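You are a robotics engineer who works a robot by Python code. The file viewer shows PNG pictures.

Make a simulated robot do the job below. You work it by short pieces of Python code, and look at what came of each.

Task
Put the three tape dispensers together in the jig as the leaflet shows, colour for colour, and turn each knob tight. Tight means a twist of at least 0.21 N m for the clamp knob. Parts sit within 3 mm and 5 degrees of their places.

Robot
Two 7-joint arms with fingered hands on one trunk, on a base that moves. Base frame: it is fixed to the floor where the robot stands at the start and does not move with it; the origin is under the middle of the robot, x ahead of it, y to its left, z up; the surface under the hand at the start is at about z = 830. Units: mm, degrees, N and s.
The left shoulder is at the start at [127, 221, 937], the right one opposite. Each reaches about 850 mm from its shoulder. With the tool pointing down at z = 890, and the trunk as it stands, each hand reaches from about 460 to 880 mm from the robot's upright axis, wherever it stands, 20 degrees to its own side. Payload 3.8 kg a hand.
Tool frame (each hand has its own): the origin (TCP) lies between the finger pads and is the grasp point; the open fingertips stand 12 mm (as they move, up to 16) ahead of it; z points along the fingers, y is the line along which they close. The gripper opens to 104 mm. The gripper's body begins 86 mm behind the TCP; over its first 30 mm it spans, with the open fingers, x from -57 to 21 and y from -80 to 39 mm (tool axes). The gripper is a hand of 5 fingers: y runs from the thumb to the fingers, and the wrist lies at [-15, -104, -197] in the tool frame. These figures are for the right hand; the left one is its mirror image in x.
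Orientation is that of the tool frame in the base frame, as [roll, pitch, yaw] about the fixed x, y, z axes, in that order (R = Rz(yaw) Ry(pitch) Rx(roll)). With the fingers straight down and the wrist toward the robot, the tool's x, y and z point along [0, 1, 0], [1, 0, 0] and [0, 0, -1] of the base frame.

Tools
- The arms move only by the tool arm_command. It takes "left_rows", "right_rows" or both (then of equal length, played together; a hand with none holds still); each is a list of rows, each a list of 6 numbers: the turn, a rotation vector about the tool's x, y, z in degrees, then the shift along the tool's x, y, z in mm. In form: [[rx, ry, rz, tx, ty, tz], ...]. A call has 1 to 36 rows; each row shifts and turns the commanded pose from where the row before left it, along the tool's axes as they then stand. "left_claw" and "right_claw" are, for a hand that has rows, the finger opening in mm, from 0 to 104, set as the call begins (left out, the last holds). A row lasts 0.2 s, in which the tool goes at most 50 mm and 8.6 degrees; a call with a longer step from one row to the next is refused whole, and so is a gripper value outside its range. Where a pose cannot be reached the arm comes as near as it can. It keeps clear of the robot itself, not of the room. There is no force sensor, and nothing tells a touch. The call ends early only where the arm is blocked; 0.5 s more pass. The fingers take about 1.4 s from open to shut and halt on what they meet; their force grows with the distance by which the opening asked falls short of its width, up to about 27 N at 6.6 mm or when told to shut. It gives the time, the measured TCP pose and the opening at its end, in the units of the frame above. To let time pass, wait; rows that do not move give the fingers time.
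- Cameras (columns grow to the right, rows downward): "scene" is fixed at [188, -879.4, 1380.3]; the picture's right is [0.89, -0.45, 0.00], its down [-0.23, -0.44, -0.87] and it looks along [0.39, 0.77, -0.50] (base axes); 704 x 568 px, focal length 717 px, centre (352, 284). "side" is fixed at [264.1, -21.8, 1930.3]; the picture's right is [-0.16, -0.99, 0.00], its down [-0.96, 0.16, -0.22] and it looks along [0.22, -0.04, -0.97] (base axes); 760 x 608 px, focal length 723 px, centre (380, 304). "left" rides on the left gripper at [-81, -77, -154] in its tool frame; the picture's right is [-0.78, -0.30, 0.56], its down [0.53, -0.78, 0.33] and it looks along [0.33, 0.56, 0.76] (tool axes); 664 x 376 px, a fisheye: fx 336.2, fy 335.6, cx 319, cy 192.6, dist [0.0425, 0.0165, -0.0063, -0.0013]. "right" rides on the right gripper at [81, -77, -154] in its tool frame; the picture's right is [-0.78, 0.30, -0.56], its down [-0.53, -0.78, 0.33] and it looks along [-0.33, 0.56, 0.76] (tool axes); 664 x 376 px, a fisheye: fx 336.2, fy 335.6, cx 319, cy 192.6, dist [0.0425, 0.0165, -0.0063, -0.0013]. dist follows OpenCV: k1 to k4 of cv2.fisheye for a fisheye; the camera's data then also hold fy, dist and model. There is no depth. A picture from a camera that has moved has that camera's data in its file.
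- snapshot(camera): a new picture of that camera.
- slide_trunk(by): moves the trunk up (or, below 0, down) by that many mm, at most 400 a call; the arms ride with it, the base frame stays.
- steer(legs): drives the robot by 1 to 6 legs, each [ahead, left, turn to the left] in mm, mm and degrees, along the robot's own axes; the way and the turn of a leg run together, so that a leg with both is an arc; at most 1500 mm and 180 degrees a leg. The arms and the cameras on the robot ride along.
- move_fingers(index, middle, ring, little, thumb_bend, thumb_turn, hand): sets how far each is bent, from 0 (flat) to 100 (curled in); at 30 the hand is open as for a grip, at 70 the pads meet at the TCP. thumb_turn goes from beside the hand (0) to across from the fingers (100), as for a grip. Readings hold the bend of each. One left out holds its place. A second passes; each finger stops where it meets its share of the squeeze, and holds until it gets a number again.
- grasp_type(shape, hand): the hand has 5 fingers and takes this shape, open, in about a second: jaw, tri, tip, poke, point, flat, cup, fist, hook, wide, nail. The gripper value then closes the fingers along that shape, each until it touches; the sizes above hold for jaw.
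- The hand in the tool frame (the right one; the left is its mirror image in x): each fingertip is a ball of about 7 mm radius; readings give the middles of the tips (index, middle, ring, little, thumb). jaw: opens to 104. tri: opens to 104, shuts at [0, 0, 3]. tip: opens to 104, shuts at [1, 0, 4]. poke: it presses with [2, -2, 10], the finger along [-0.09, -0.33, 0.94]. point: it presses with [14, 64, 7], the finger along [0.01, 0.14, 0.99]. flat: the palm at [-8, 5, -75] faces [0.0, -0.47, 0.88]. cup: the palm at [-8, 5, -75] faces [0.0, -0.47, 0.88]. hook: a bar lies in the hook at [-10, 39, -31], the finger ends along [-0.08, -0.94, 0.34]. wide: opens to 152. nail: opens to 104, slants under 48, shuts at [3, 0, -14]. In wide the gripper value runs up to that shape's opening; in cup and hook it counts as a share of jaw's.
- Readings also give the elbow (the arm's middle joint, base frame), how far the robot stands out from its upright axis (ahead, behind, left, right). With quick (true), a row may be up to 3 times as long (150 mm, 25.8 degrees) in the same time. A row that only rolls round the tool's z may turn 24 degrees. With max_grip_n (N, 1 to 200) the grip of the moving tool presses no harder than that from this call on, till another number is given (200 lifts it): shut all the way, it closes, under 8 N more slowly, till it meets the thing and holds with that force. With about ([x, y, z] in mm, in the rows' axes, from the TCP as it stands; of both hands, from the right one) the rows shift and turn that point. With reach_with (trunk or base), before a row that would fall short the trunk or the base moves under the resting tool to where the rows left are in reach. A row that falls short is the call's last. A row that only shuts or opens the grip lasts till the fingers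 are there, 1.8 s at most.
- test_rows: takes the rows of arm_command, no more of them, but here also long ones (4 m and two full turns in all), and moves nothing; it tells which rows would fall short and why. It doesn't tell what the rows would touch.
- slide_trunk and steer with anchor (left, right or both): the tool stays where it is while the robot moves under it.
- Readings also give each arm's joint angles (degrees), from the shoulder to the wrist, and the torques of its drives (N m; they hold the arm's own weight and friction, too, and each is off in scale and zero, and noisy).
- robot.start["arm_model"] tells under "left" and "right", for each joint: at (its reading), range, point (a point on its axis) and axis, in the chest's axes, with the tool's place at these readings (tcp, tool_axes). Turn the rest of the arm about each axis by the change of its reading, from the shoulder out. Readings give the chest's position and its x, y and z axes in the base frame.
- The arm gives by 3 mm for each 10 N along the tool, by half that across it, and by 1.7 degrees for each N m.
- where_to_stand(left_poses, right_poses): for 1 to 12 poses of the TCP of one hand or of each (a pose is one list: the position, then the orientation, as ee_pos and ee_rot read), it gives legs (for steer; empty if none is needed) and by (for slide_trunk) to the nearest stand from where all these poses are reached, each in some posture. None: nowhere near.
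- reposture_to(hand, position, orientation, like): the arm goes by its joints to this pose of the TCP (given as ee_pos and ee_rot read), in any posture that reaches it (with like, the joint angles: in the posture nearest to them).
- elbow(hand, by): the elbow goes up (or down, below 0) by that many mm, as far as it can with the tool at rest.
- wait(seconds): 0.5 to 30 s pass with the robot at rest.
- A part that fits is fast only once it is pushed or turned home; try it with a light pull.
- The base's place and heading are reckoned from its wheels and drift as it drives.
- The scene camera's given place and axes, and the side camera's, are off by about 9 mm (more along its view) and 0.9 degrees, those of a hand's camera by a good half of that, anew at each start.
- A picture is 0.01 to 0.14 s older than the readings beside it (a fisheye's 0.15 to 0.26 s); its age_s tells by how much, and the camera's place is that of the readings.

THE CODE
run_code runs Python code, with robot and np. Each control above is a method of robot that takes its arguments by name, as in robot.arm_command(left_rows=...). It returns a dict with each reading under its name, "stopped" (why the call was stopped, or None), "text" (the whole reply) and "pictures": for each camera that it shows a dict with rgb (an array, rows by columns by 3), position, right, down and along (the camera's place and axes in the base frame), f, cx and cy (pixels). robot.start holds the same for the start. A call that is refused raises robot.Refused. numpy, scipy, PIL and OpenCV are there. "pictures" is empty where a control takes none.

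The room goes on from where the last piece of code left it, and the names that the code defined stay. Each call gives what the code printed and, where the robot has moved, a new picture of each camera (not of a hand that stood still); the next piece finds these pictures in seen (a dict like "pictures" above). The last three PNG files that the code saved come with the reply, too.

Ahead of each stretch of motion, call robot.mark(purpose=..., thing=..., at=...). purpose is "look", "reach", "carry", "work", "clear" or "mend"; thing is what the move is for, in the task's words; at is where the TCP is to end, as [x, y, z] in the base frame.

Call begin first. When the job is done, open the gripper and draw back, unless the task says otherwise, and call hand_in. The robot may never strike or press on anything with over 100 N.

Request:
begin()

```text
The code runs in /workdir/runs/start0.
time_s: 0.0
left_ee_pos: [442.7, 140.8, 1075.6]
left_ee_rot: [179.9, 0.0, 90.0]
left_finger_gap: 103.8
left_shape: jaw
left_bend: [30.0, 30.0, 30.0, 30.0, 30.0, 97.0]
left_fingertips: [[-5.8, 58.2, 2.8], [10.6, 60.0, 4.0], [27.7, 60.4, -0.2], [42.3, 56.3, -18.9], [0.8, -59.3, 2.0]]
left_joint angles: [147.6, 45.8, -61.3, 110.6, 96.9, -115.2, 65.6]
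left_joint torques: [10.9, -0.85, 3.84, -2.96, -0.77, 0.36, -0.09]
left_elbow: [304.1, 413.3, 1069.2]
right_ee_pos: [502.9, -263.8, 1123.4]
right_ee_rot: [-180.0, 0.0, 89.9]
right_finger_gap: 103.5
right_shape: jaw
right_bend: [30.0, 30.0, 30.0, 30.0, 30.0, 97.0]
right_fingertips: [[6.6, 57.8, 3.1], [-10.9, 58.0, 3.6], [-27.7, 58.4, -0.2], [-43.2, 57.5, -19.2], [-0.4, -58.8, 1.6]]
right_joint angles: [20.7, 131.9, 46.7, 91.9, 120.3, -86.9, 30.8]
right_joint torques: [7.33, 6.52, 4.96, -4.57, -0.36, 0.64, 0.0]
right_elbow: [160.1, -422.2, 1145.7]
trunk travel left (down, up): [-50.0, 406.0]
robot x, y, heading: [-1.2, 0.4, -0.1]
stands out: [579.0, 316.0, 488.0, 503.0]
chest position: [92.0, -0.2, 953.1]
chest axes: [[0.9097, 0.0, -0.4153], [0.0, 1.0, 0.0], [0.4153, 0.0, 0.9097]]
at 0 s; pictures: scene, right, left, side
```

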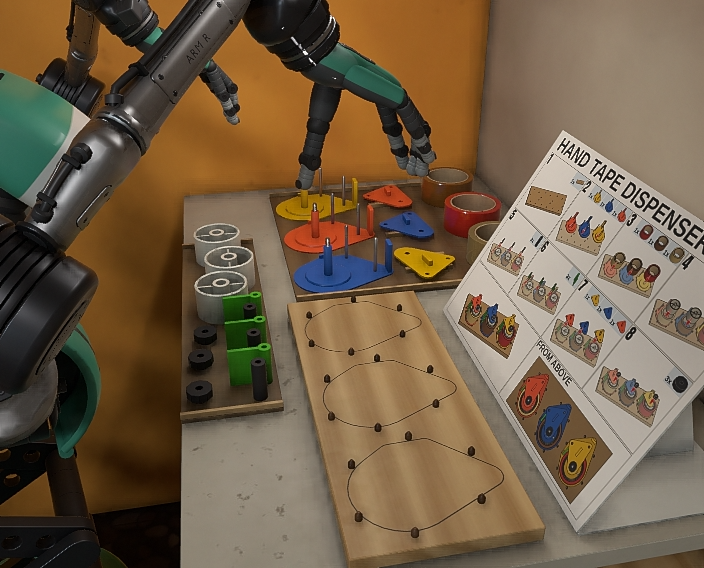

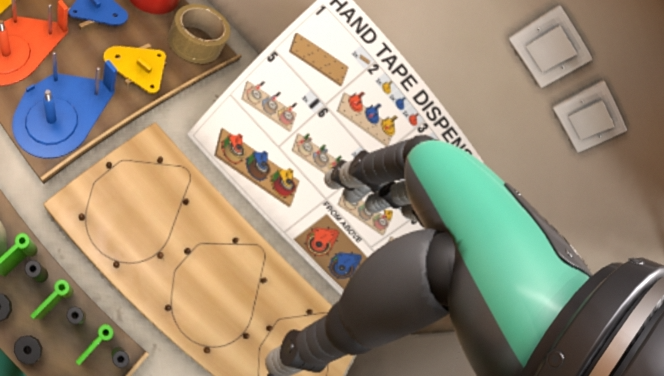

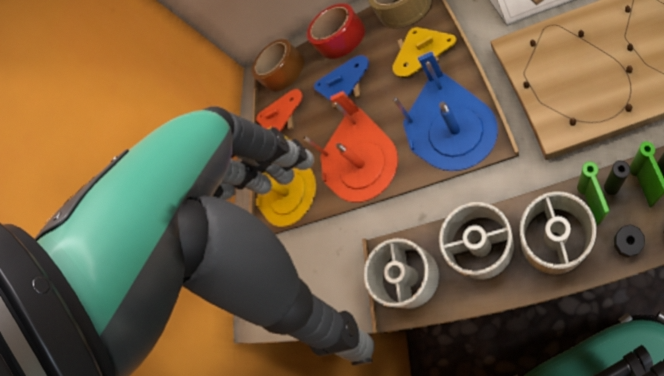

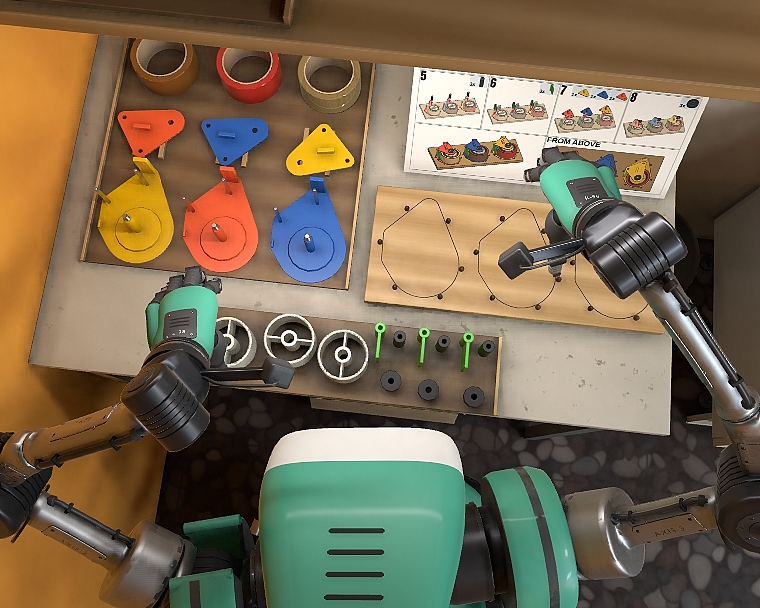

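```python
import numpy as np, cv2
from PIL import Image
print(robot.start.keys())
P=robot.start['pictures']
for k,v in P.items():
    print(k,{a:(b if a!='rgb' else b.shape) for a,b in v.items()})
def crop(img,box,s,name):
    im=Image.fromarray(img).crop(box)
    im=im.resize((int(im.width*s),int(im.height*s)),Image.LANCZOS); im.save(name)
crop(P['scene']['rgb'],(430,120,704,540),3.5,'a.png')
crop(P['side']['rgb'],(395,55,715,210),4.5,'b.png')
crop(P['right']['rgb'],(180,0,480,300),4,'c.png')
print(robot.start['arm_model'])
print(robot.start['text'])
```

```text
dict_keys(['stopped', 'text', 'time_s', 'left_ee_pos', 'left_ee_rot', 'left_finger_gap', 'left_shape', 'left_bend', 'left_fingertips', 'left_joint angles', 'left_joint torques', 'left_elbow', 'right_ee_pos', 'right_ee_rot', 'right_finger_gap', 'right_shape', 'right_bend', 'right_fingertips', 'right_joint angles', 'right_joint torques', 'right_elbow', 'trunk travel left (down, up)', 'robot x, y, heading', 'stands out', 'chest position', 'chest axes', 'pictures', 'arm_model'])
scene {'position': array([ 188. , -879.4, 1380.3]), 'right': array([ 0.8914, -0.4532,  0.    ]), 'down': array([-0.2254, -0.4433, -0.8676]), 'along': array([ 0.3932,  0.7734, -0.4973]), 'f': 717.1, 'cx': 352.0, 'cy': 284.0, 'age_s': 0.039, 'rgb': (568, 704, 3)}
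right {'position': array([ 426.5, -182.4, 1277.9]), 'right': array([ 0.2967, -0.7764,  0.556 ]), 'down': array([-0.7777, -0.5344, -0.3311]), 'along': array([ 0.5542, -0.3341, -0.7623]), 'f': 336.2, 'cx': 319.0, 'cy': 192.6, 'fy': 335.6, 'dist': array([ 0.0425,  0.0165, -0.0063, -0.0013]), 'model': 'fisheye', 'age_s': 0.241, 'rgb': (376, 664, 3)}
left {'position': array([ 366.6,   60.9, 1230.4]), 'right': array([-0.297 , -0.7755, -0.5572]), 'down': array([-0.7767,  0.5356, -0.3314]), 'along': array([ 0.5554,  0.3343, -0.7614]), 'f': 336.2, 'cx': 319.0, 'cy': 192.6, 'fy': 335.6, 'dist': array([ 0.0425,  0.0165, -0.0063, -0.0013]), 'model': 'fisheye', 'age_s': 0.216, 'rgb': (376, 664, 3)}
side {'position': array([ 264.1,  -21.8, 1930.3]), 'right': array([-0.1612, -0.9869,  0.    ]), 'down': array([-0.9619,  0.1572, -0.2235]), 'along': array([ 0.2206, -0.036 , -0.9747]), 'f': 723.1, 'cx': 380.0, 'cy': 304.0, 'age_s': 0.023, 'rgb': (608, 760, 3)}
{'left': {'at': [147.56, 45.77, -61.28, 110.57, 96.87, -115.17, 65.64], 'range': [[-66.0, 170.0], [-23.0, 147.0], [-147.0, 147.0], [2.0, 144.0], [-164.0, 164.0], [-115.0, 115.0], [-172.0, 172.0]], 'point': [[39.6, 152.1, 0.1], [39.6, 221.1, 0.1], [72.3, 283.9, 51.7], [146.8, 412.3, 195.4], [135.8, 339.2, 275.6], [92.2, 155.4, 394.1], [140.5, 155.4, 367.8]], 'axis': [[0.0, -1.0, 0.0], [-0.8442, 0.0, 0.5361], [-0.3739, -0.7166, -0.5888], [0.9249, -0.3352, -0.1795], [0.1957, 0.8244, -0.531], [-0.4342, -0.4127, -0.8007], [-0.8791, -0.0001, 0.4767]], 'slides': [False, False, False, False, False, False, False], 'tcp': [269.1, 140.4, 258.0], 'tool_axes': [[-0.0002, 1.0, -0.0002], [0.9097, 0.0002, 0.4152], [0.4152, -0.0001, -0.9097]]}, 'right': {'at': [20.74, 131.88, 46.68, 91.95, 120.32, -86.86, 30.8], 'range': [[-66.0, 170.0], [-23.0, 147.0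], [-147.0, 147.0], [2.0, 144.0], [-164.0, 164.0], [-115.0, 115.0], [-172.0, 172.0]], 'point': [[39.6, -152.1, 0.1], [39.6, -221.1, 0.1], [18.9, -286.3, 54.8], [-16.2, -424.1, 204.6], [25.3, -392.1, 300.2], [127.2, -278.1, 462.6], [175.6, -278.1, 436.4]], 'axis': [[0.0, -1.0, 0.0], [-0.9351, 0.0, -0.3544], [-0.2366, -0.7445, 0.6243], [-0.8614, 0.458, 0.2198], [0.4573, 0.5107, 0.728], [0.2439, -0.8593, 0.4496], [0.879, -0.0001, -0.4769]], 'slides': [False, False, False, False, False, False, False], 'tcp': [304.1, -263.1, 326.5], 'tool_axes': [[0.0003, 1.0, 0.0005], [0.9098, -0.0005, 0.415], [0.415, 0.0003, -0.9098]]}}
time_s: 0.0
left_ee_pos: [442.7, 140.8, 1075.6]
left_ee_rot: [179.9, 0.0, 90.0]
left_finger_gap: 103.8
left_shape: jaw
left_bend: [30.0, 30.0, 30.0, 30.0, 30.0, 97.0]
left_fingertips: [[-5.8, 58.2, 2.8], [10.6, 60.0, 4.0], [27.7, 60.4, -0.2], [42.3, 56.3, -18.9], [0.8, -59.3, 2.0]]
left_joint angles: [147.6, 45.8, -61.3, 110.6, 96.9, -115.2, 65.6]
left_joint torques: [10.9, -0.85, 3.84, -2.96, -0.77, 0.36, -0.09]
left_elbow: [304.1, 413.3, 1069.2]
right_ee_pos: [502.9, -263.8, 1123.4]
right_ee_rot: [-180.0, 0.0, 89.9]
right_finger_gap: 103.5
right_shape: jaw
right_bend: [30.0, 30.0, 30.0, 30.0, 30.0, 97.0]
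right_fingertips: [[6.6, 57.8, 3.1], [-10.9, 58.0, 3.6], [-27.7, 58.4, -0.2], [-43.2, 57.5, -19.2], [-0.4, -58.8, 1.6]]
right_joint angles: [20.7, 131.9, 46.7, 91.9, 120.3, -86.9, 30.8]
right_joint torques: [7.33, 6.52, 4.96, -4.57, -0.36, 0.64, 0.0]
right_elbow: [160.1, -422.2, 1145.7]
trunk travel left (down, up): [-50.0, 406.0]
robot x, y, heading: [-1.2, 0.4, -0.1]
stands out: [579.0, 316.0, 488.0, 503.0]
chest position: [92.0, -0.2, 953.1]
chest axes: [[0.9097, 0.0, -0.4153], [0.0, 1.0, 0.0], [0.4153, 0.0, 0.9097]]
at 0 s; pictures: a.png, b.png, c.png
```

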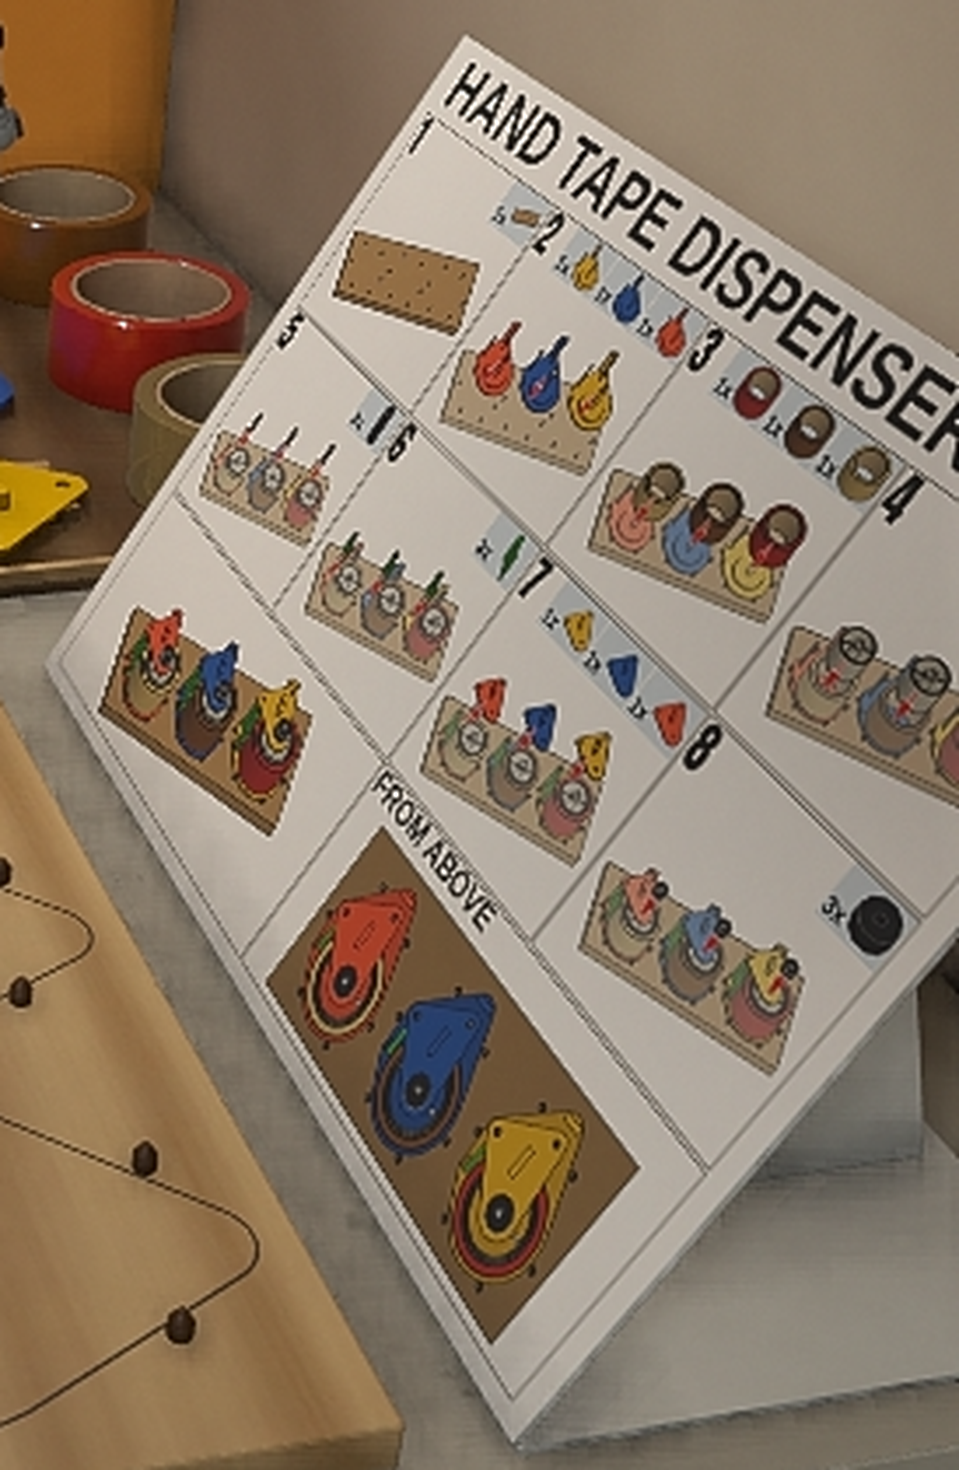

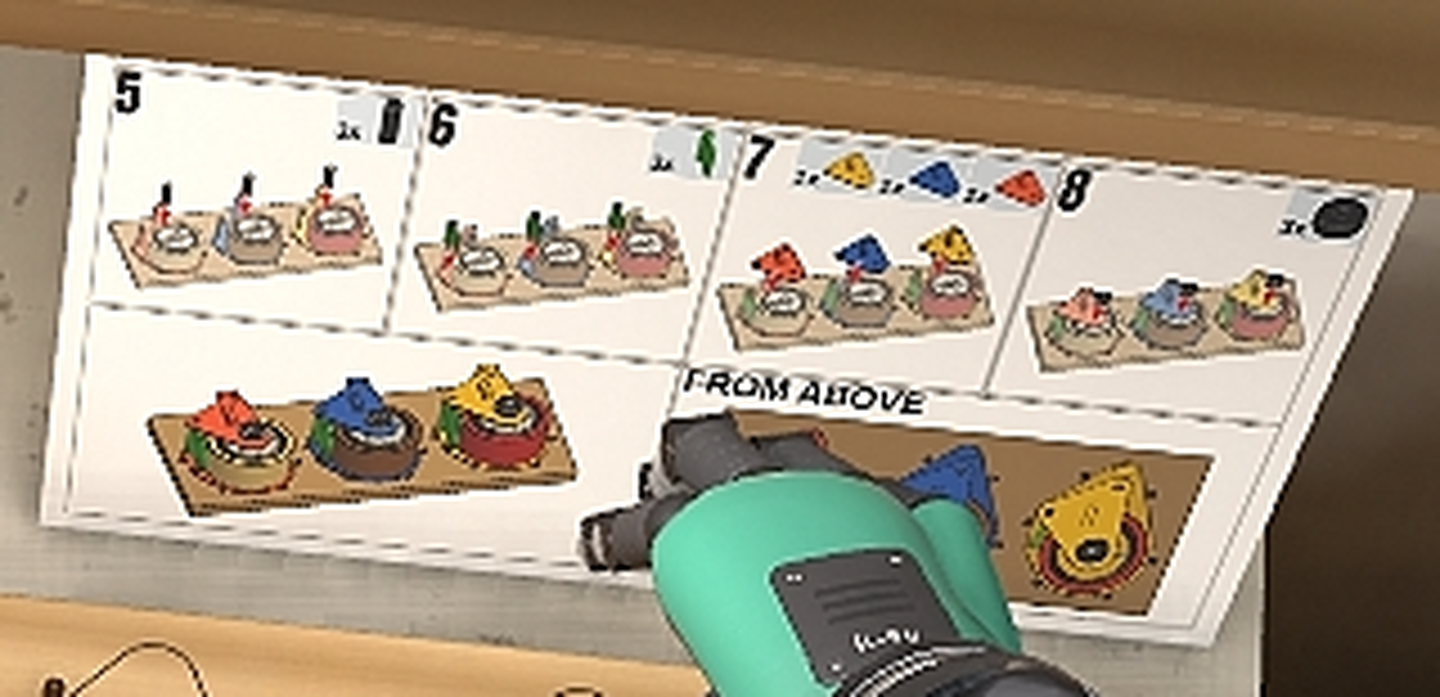

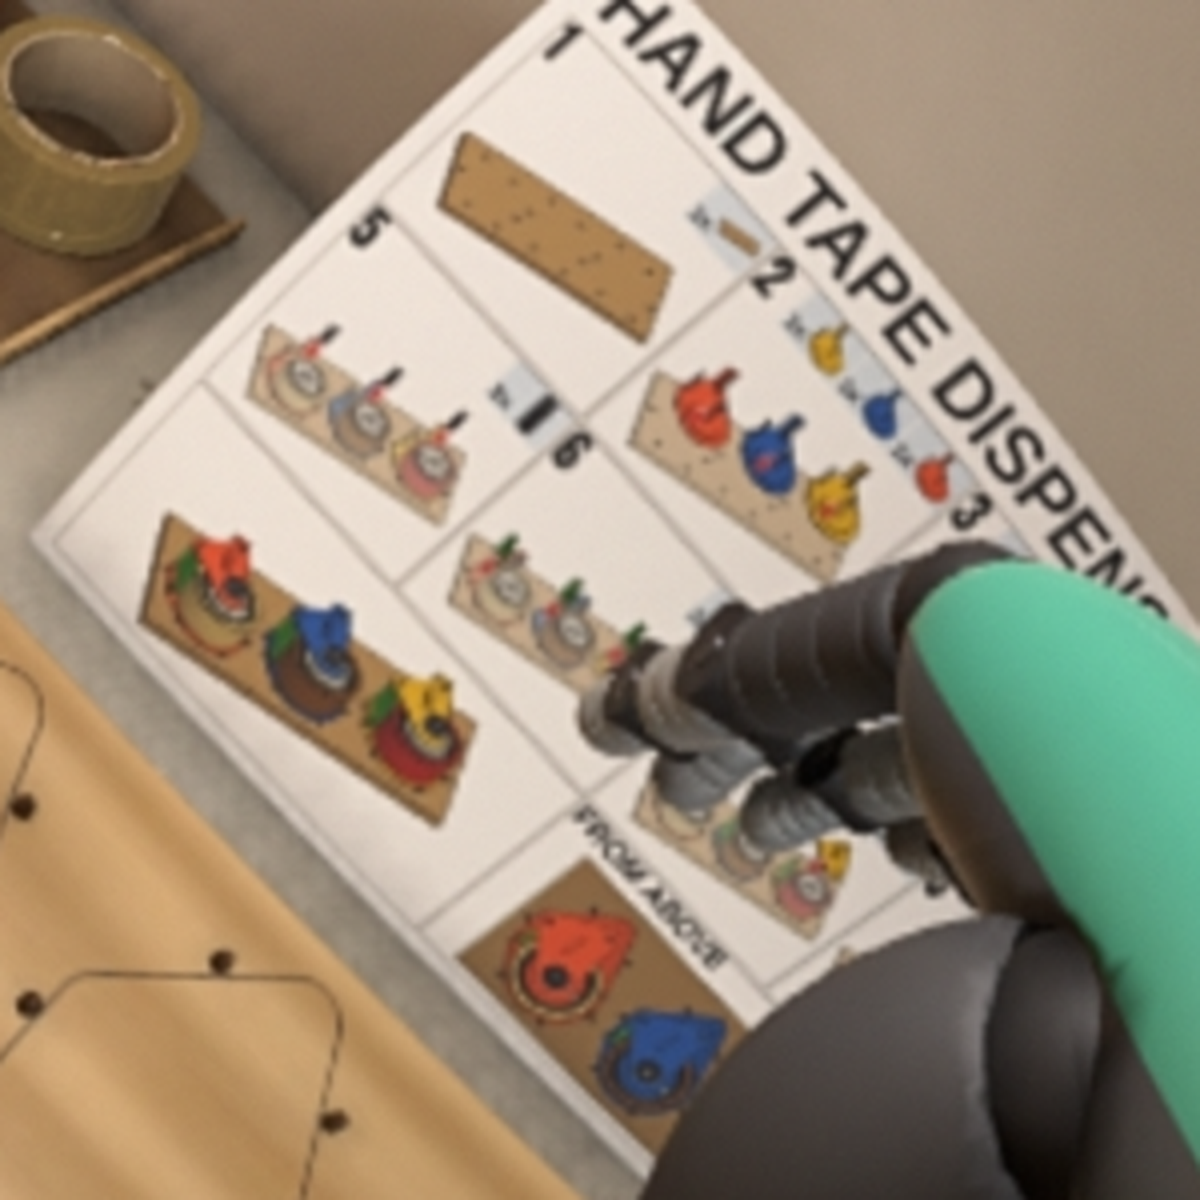

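```python
import time
def snap(cam,n=1):
    ims=[];p=None
    for i in range(n):
        r=robot.snapshot(camera=cam); p=r['pictures'][cam]; ims.append(p['rgb'].astype(float))
    p=dict(p); p['rgb']=np.clip(np.mean(ims,0)+.5,0,255).astype(np.uint8); p['all']=ims
    return p
t=time.time()
S0={c:snap(c,4) for c in ['scene','side','left','right']}
print(time.time()-t)
for c in S0: print(c,np.std(S0[c]['all'][0]-S0[c]['all'][1]), S0[c]['position'])
crop(S0['side']['rgb'],(80,30,380,300),4.5,'a.png')
crop(S0['scene']['rgb'],(170,150,510,420),4,'b.png')
crop(S0['left']['rgb'],(240,0,664,330),3.4,'c.png')
print(robot.wait.__doc__)
```

```text
9.06297516822815
scene 1.078308940165427 [ 188.  -879.4 1380.3]
side 1.1416417925863873 [ 264.1  -21.8 1930.3]
left 1.0987527163299924 [ 366.6   60.9 1230.4]
right 3.0665249919300286 [ 426.5 -182.4 1277.9]
None
at 0 s; pictures: a.png, b.png, c.png
```

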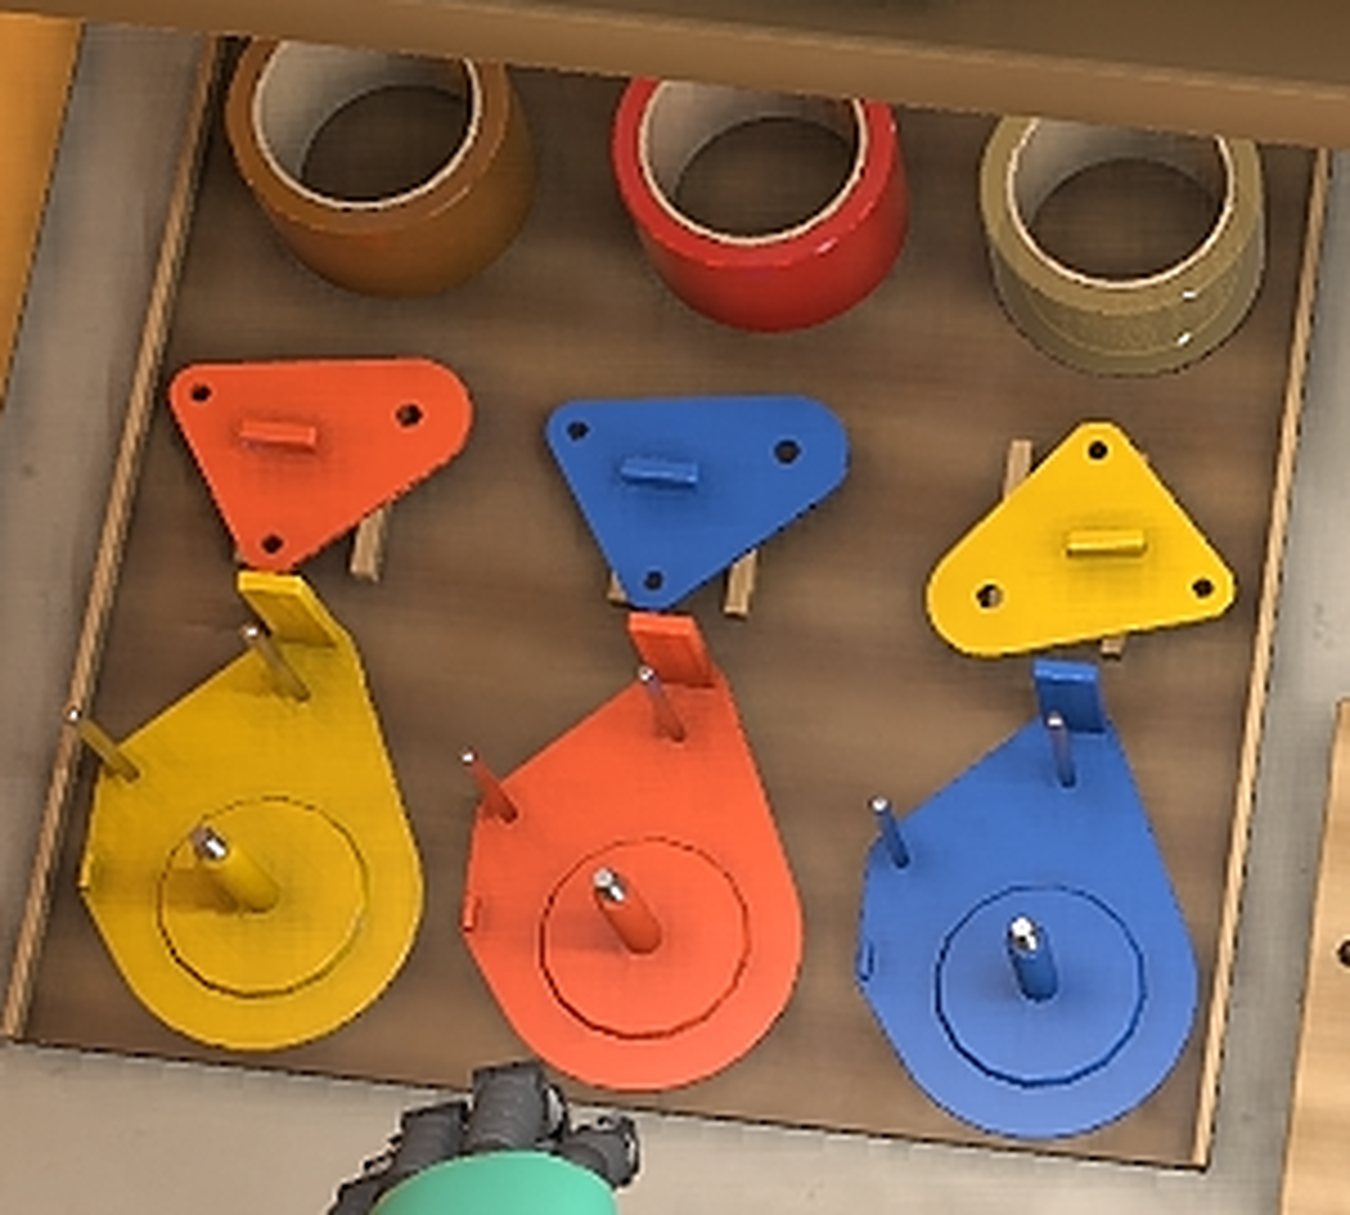

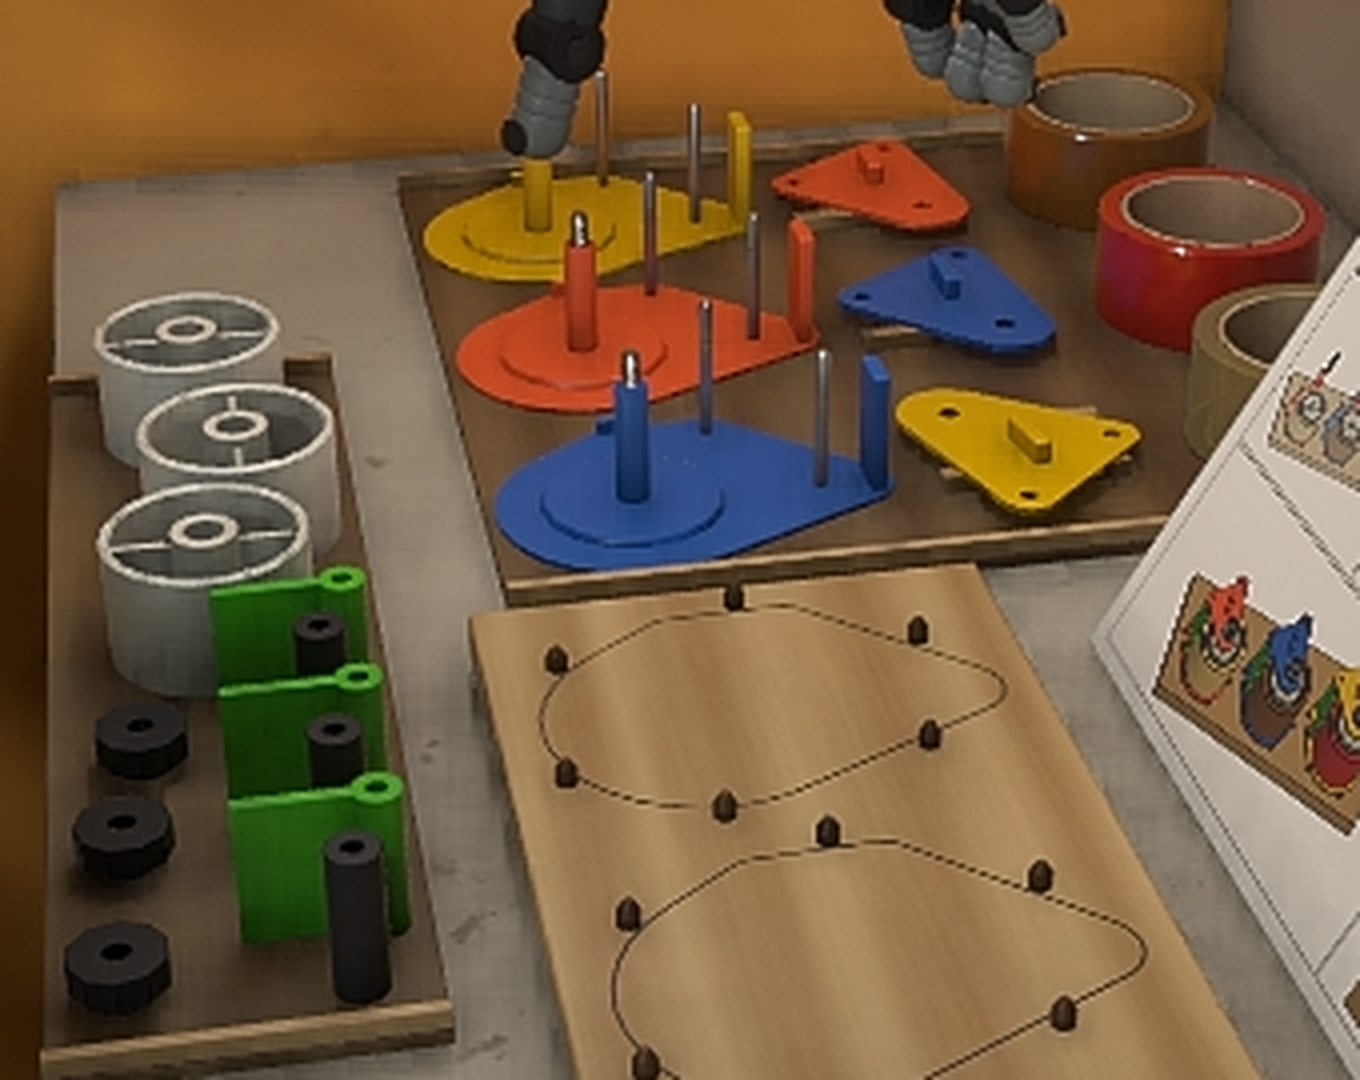

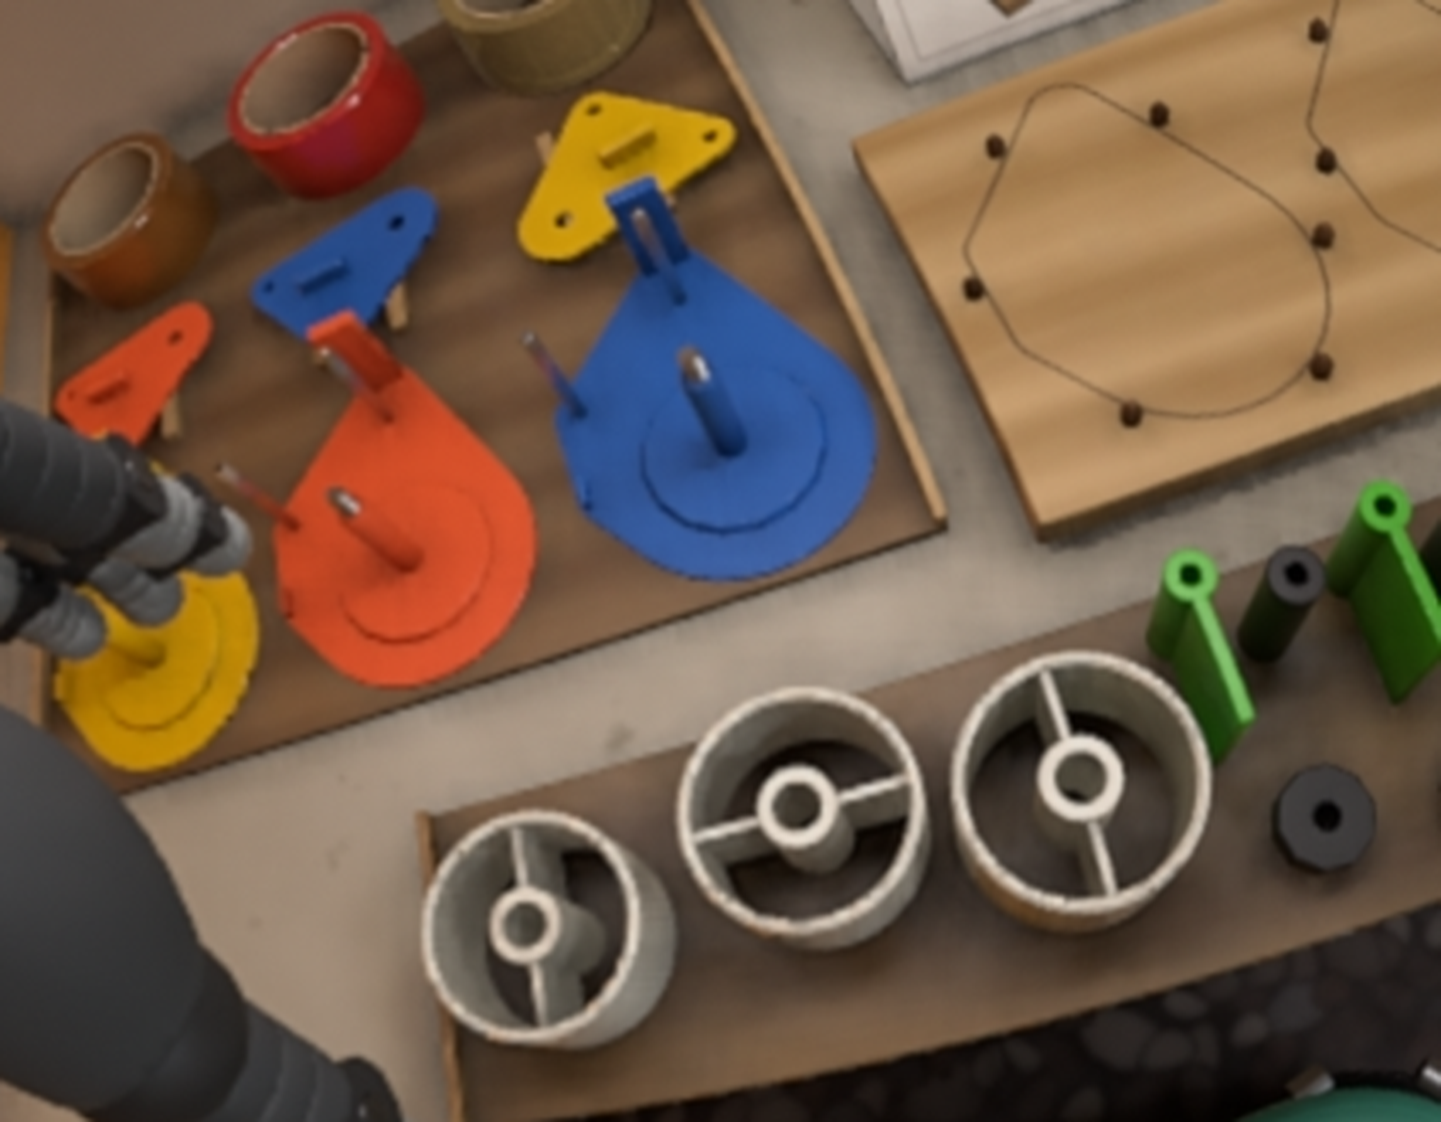

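```python
from scipy.spatial.transform import Rotation as Rot
from scipy.optimize import least_squares
from PIL import ImageDraw
def camR(p): return np.array([p['right'],p['down'],p['along']],float)
def proj(p,X):
    X=np.asarray(X,float); c=(X-p['position'])@camR(p).T
    if p.get('model')=='fisheye':
        r=np.hypot(c[...,0],c[...,1]); th=np.arctan2(r,c[...,2]); k=p['dist']
        td=th*(1+k[0]*th**2+k[1]*th**4+k[2]*th**6+k[3]*th**8); s=td/np.maximum(r,1e-9)
        return np.stack([p['f']*c[...,0]*s+p['cx'],p['fy']*c[...,1]*s+p['cy']],-1)
    return np.stack([p['f']*c[...,0]/c[...,2]+p['cx'],p['f']*c[...,1]/c[...,2]+p['cy']],-1)
def ray(p,uv):
    uv=np.asarray(uv,float)
    if p.get('model')=='fisheye':
        x=(uv[...,0]-p['cx'])/p['f']; y=(uv[...,1]-p['cy'])/p['fy']; td=np.hypot(x,y); th=td.copy(); k=p['dist']
        for i in range(20): th=td/(1+k[0]*th**2+k[1]*th**4+k[2]*th**6+k[3]*th**8)
        s=np.sin(th)/np.maximum(td,1e-9); c=np.stack([x*s,y*s,np.cos(th)],-1)
    else:
        c=np.stack([(uv[...,0]-p['cx'])/p['f'],(uv[...,1]-p['cy'])/p['f'],np.ones(uv.shape[:-1])],-1)
    d=c@camR(p); return d/np.linalg.norm(d,axis=-1,keepdims=True)
def onz(p,uv,z):
    d=ray(p,uv); t=(z-p['position'][2])/d[...,2]; return p['position']+d*np.asarray(t)[...,None]
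def tri(obs):
    A=np.zeros((3,3));b=np.zeros(3)
    for p,uv in obs:
        d=ray(p,uv);M=np.eye(3)-np.outer(d,d);A+=M;b+=M@p['position']
    X=np.linalg.solve(A,b)
    r=least_squares(lambda X:np.concatenate([proj(p,X)-uv for p,uv in obs]),X)
    return r.x,r.fun
# pixel convention: coordinates continuous, pixel i covers [i,i+1)
def samp(img,uv,interp=cv2.INTER_CUBIC):
    return cv2.remap(img,(uv[...,0]-.5).astype(np.float32),(uv[...,1]-.5).astype(np.float32),interp)
src=np.array([[430+465/3.5,120+35/3.5],[430+45/3.5,120+665/3.5],[430+515/3.5,120+1440/3.5]])
# leaflet homography from inner grid points
pts_s=np.array([[428,115],[300,310],[178,492],[62,665],[516,1400],[707,1168],[920,915],[385,765]])/3.5+[430,120]
pts_d=np.array([[0,0],[0,1],[0,2],[0,3.1],[4,3.1],[4,2],[4,1],[2,2]])*[380,300]+[40,140]
H,_=cv2.findHomography(pts_s-.5,pts_d.astype(float))
Image.fromarray(cv2.warpPerspective(S0['scene']['rgb'],H,(1620,1130),flags=cv2.INTER_LANCZOS4)).save('a.png')
crop(S0['side']['rgb'],(200,290,520,430),4.8,'b.png')
crop(S0['side']['rgb'],(355,175,680,345),4.6,'c.png')
```

```text
at 0 s; pictures: a.png, b.png, c.png
```

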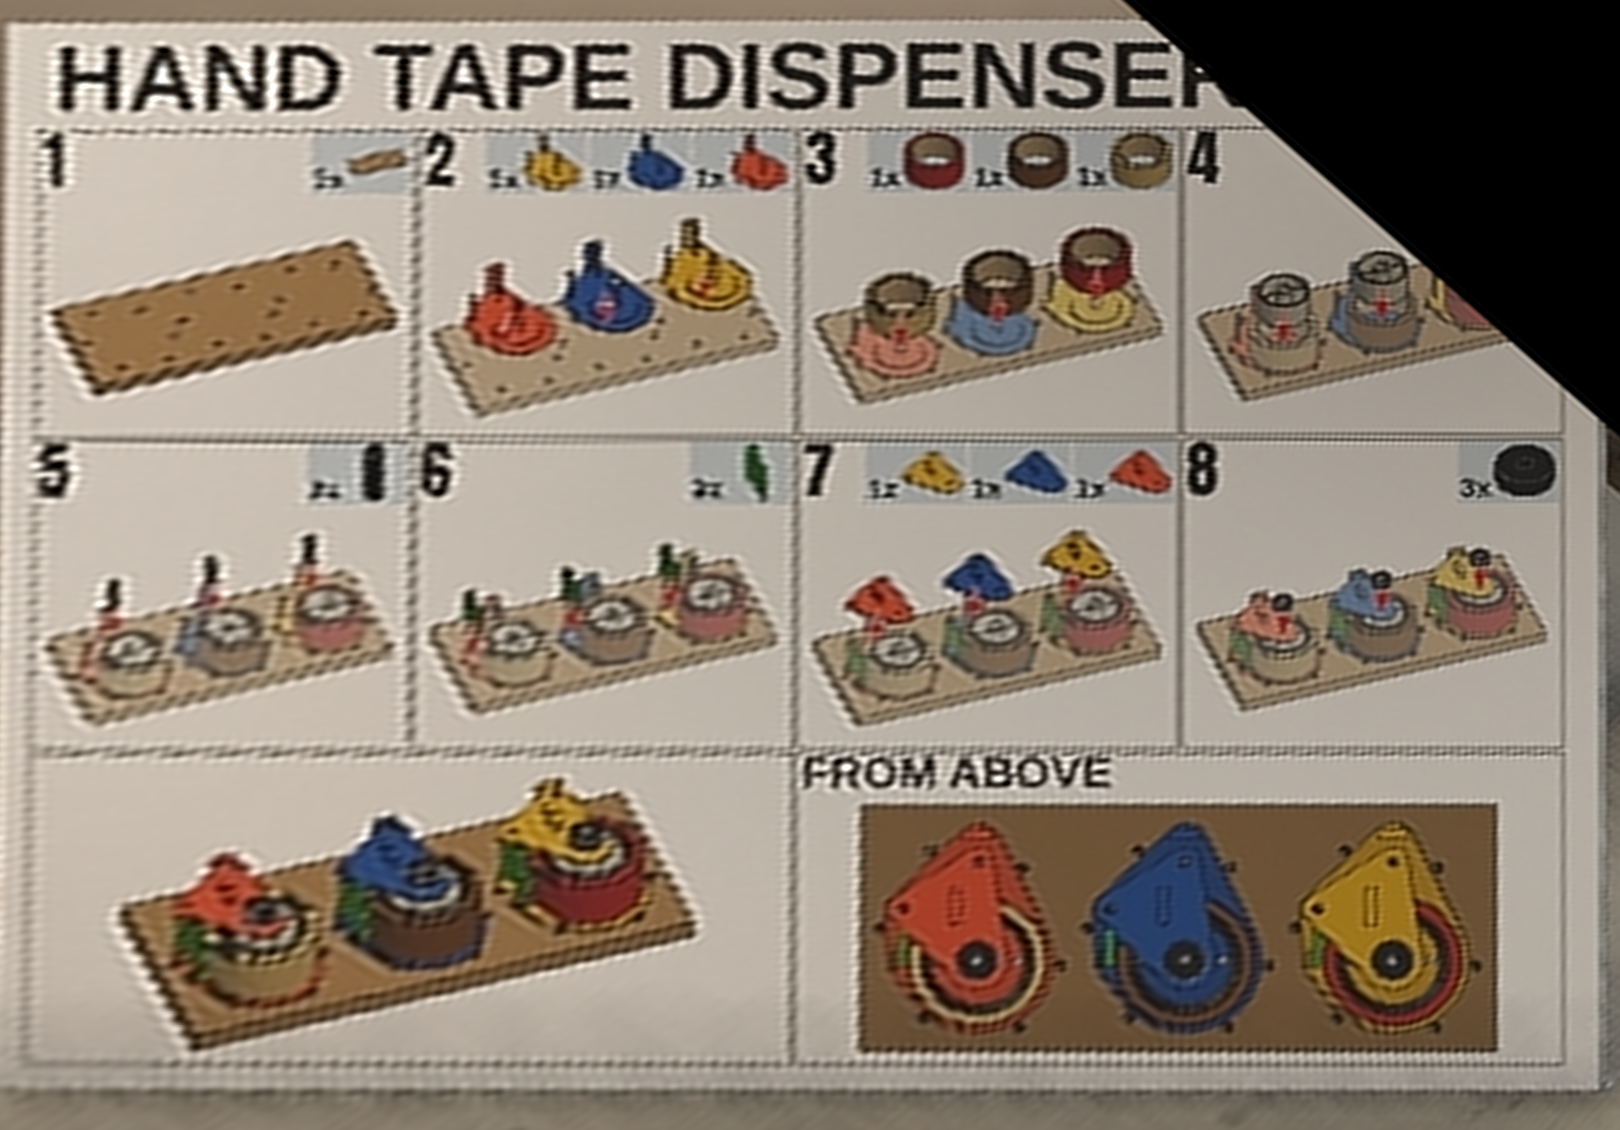

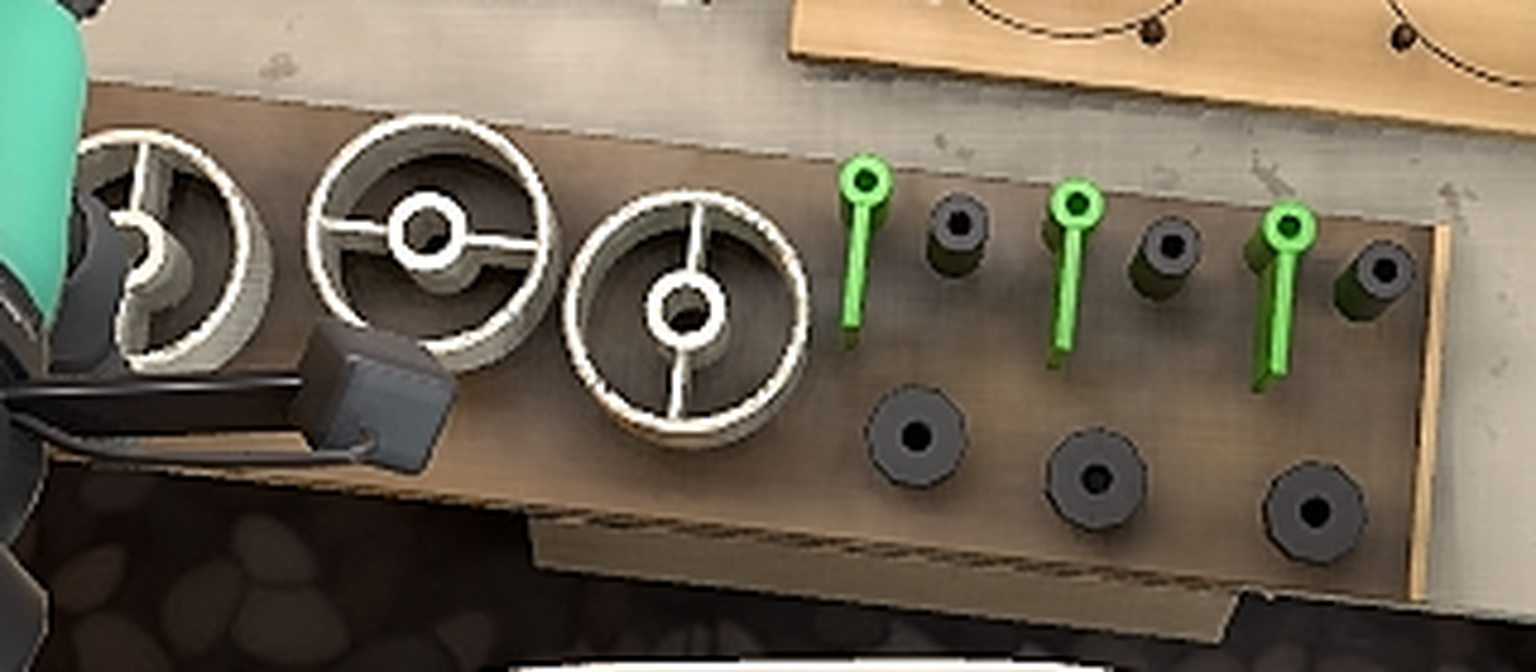

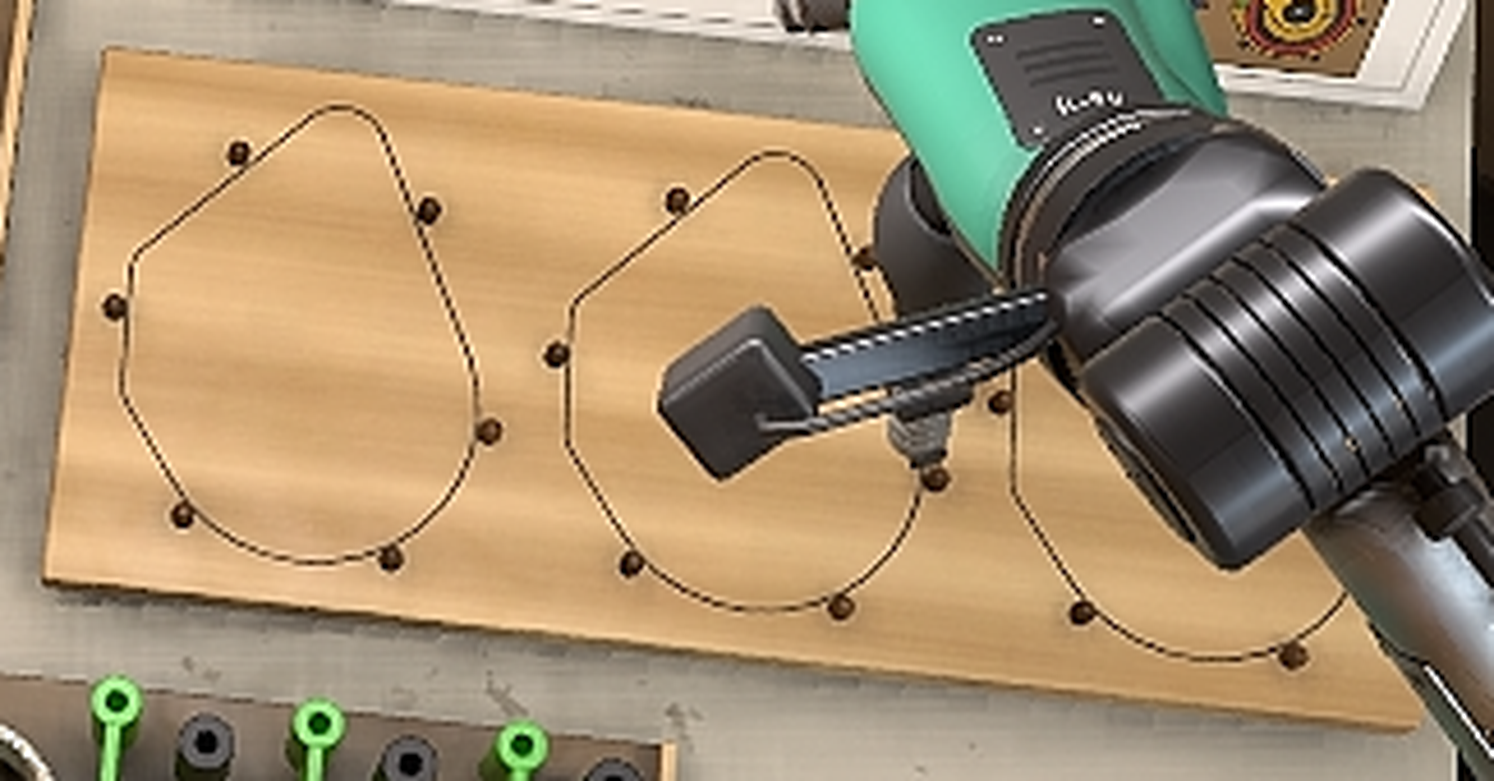

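```python
crop(S0['right']['rgb'],(0,0,330,376),3.6,'a.png')
crop(S0['scene']['rgb'],(280,280,560,568),4.5,'b.png')
crop(S0['scene']['rgb'],(180,0,460,210),5,'c.png')
```

```text
at 0 s; pictures: a.png, b.png, c.png
```

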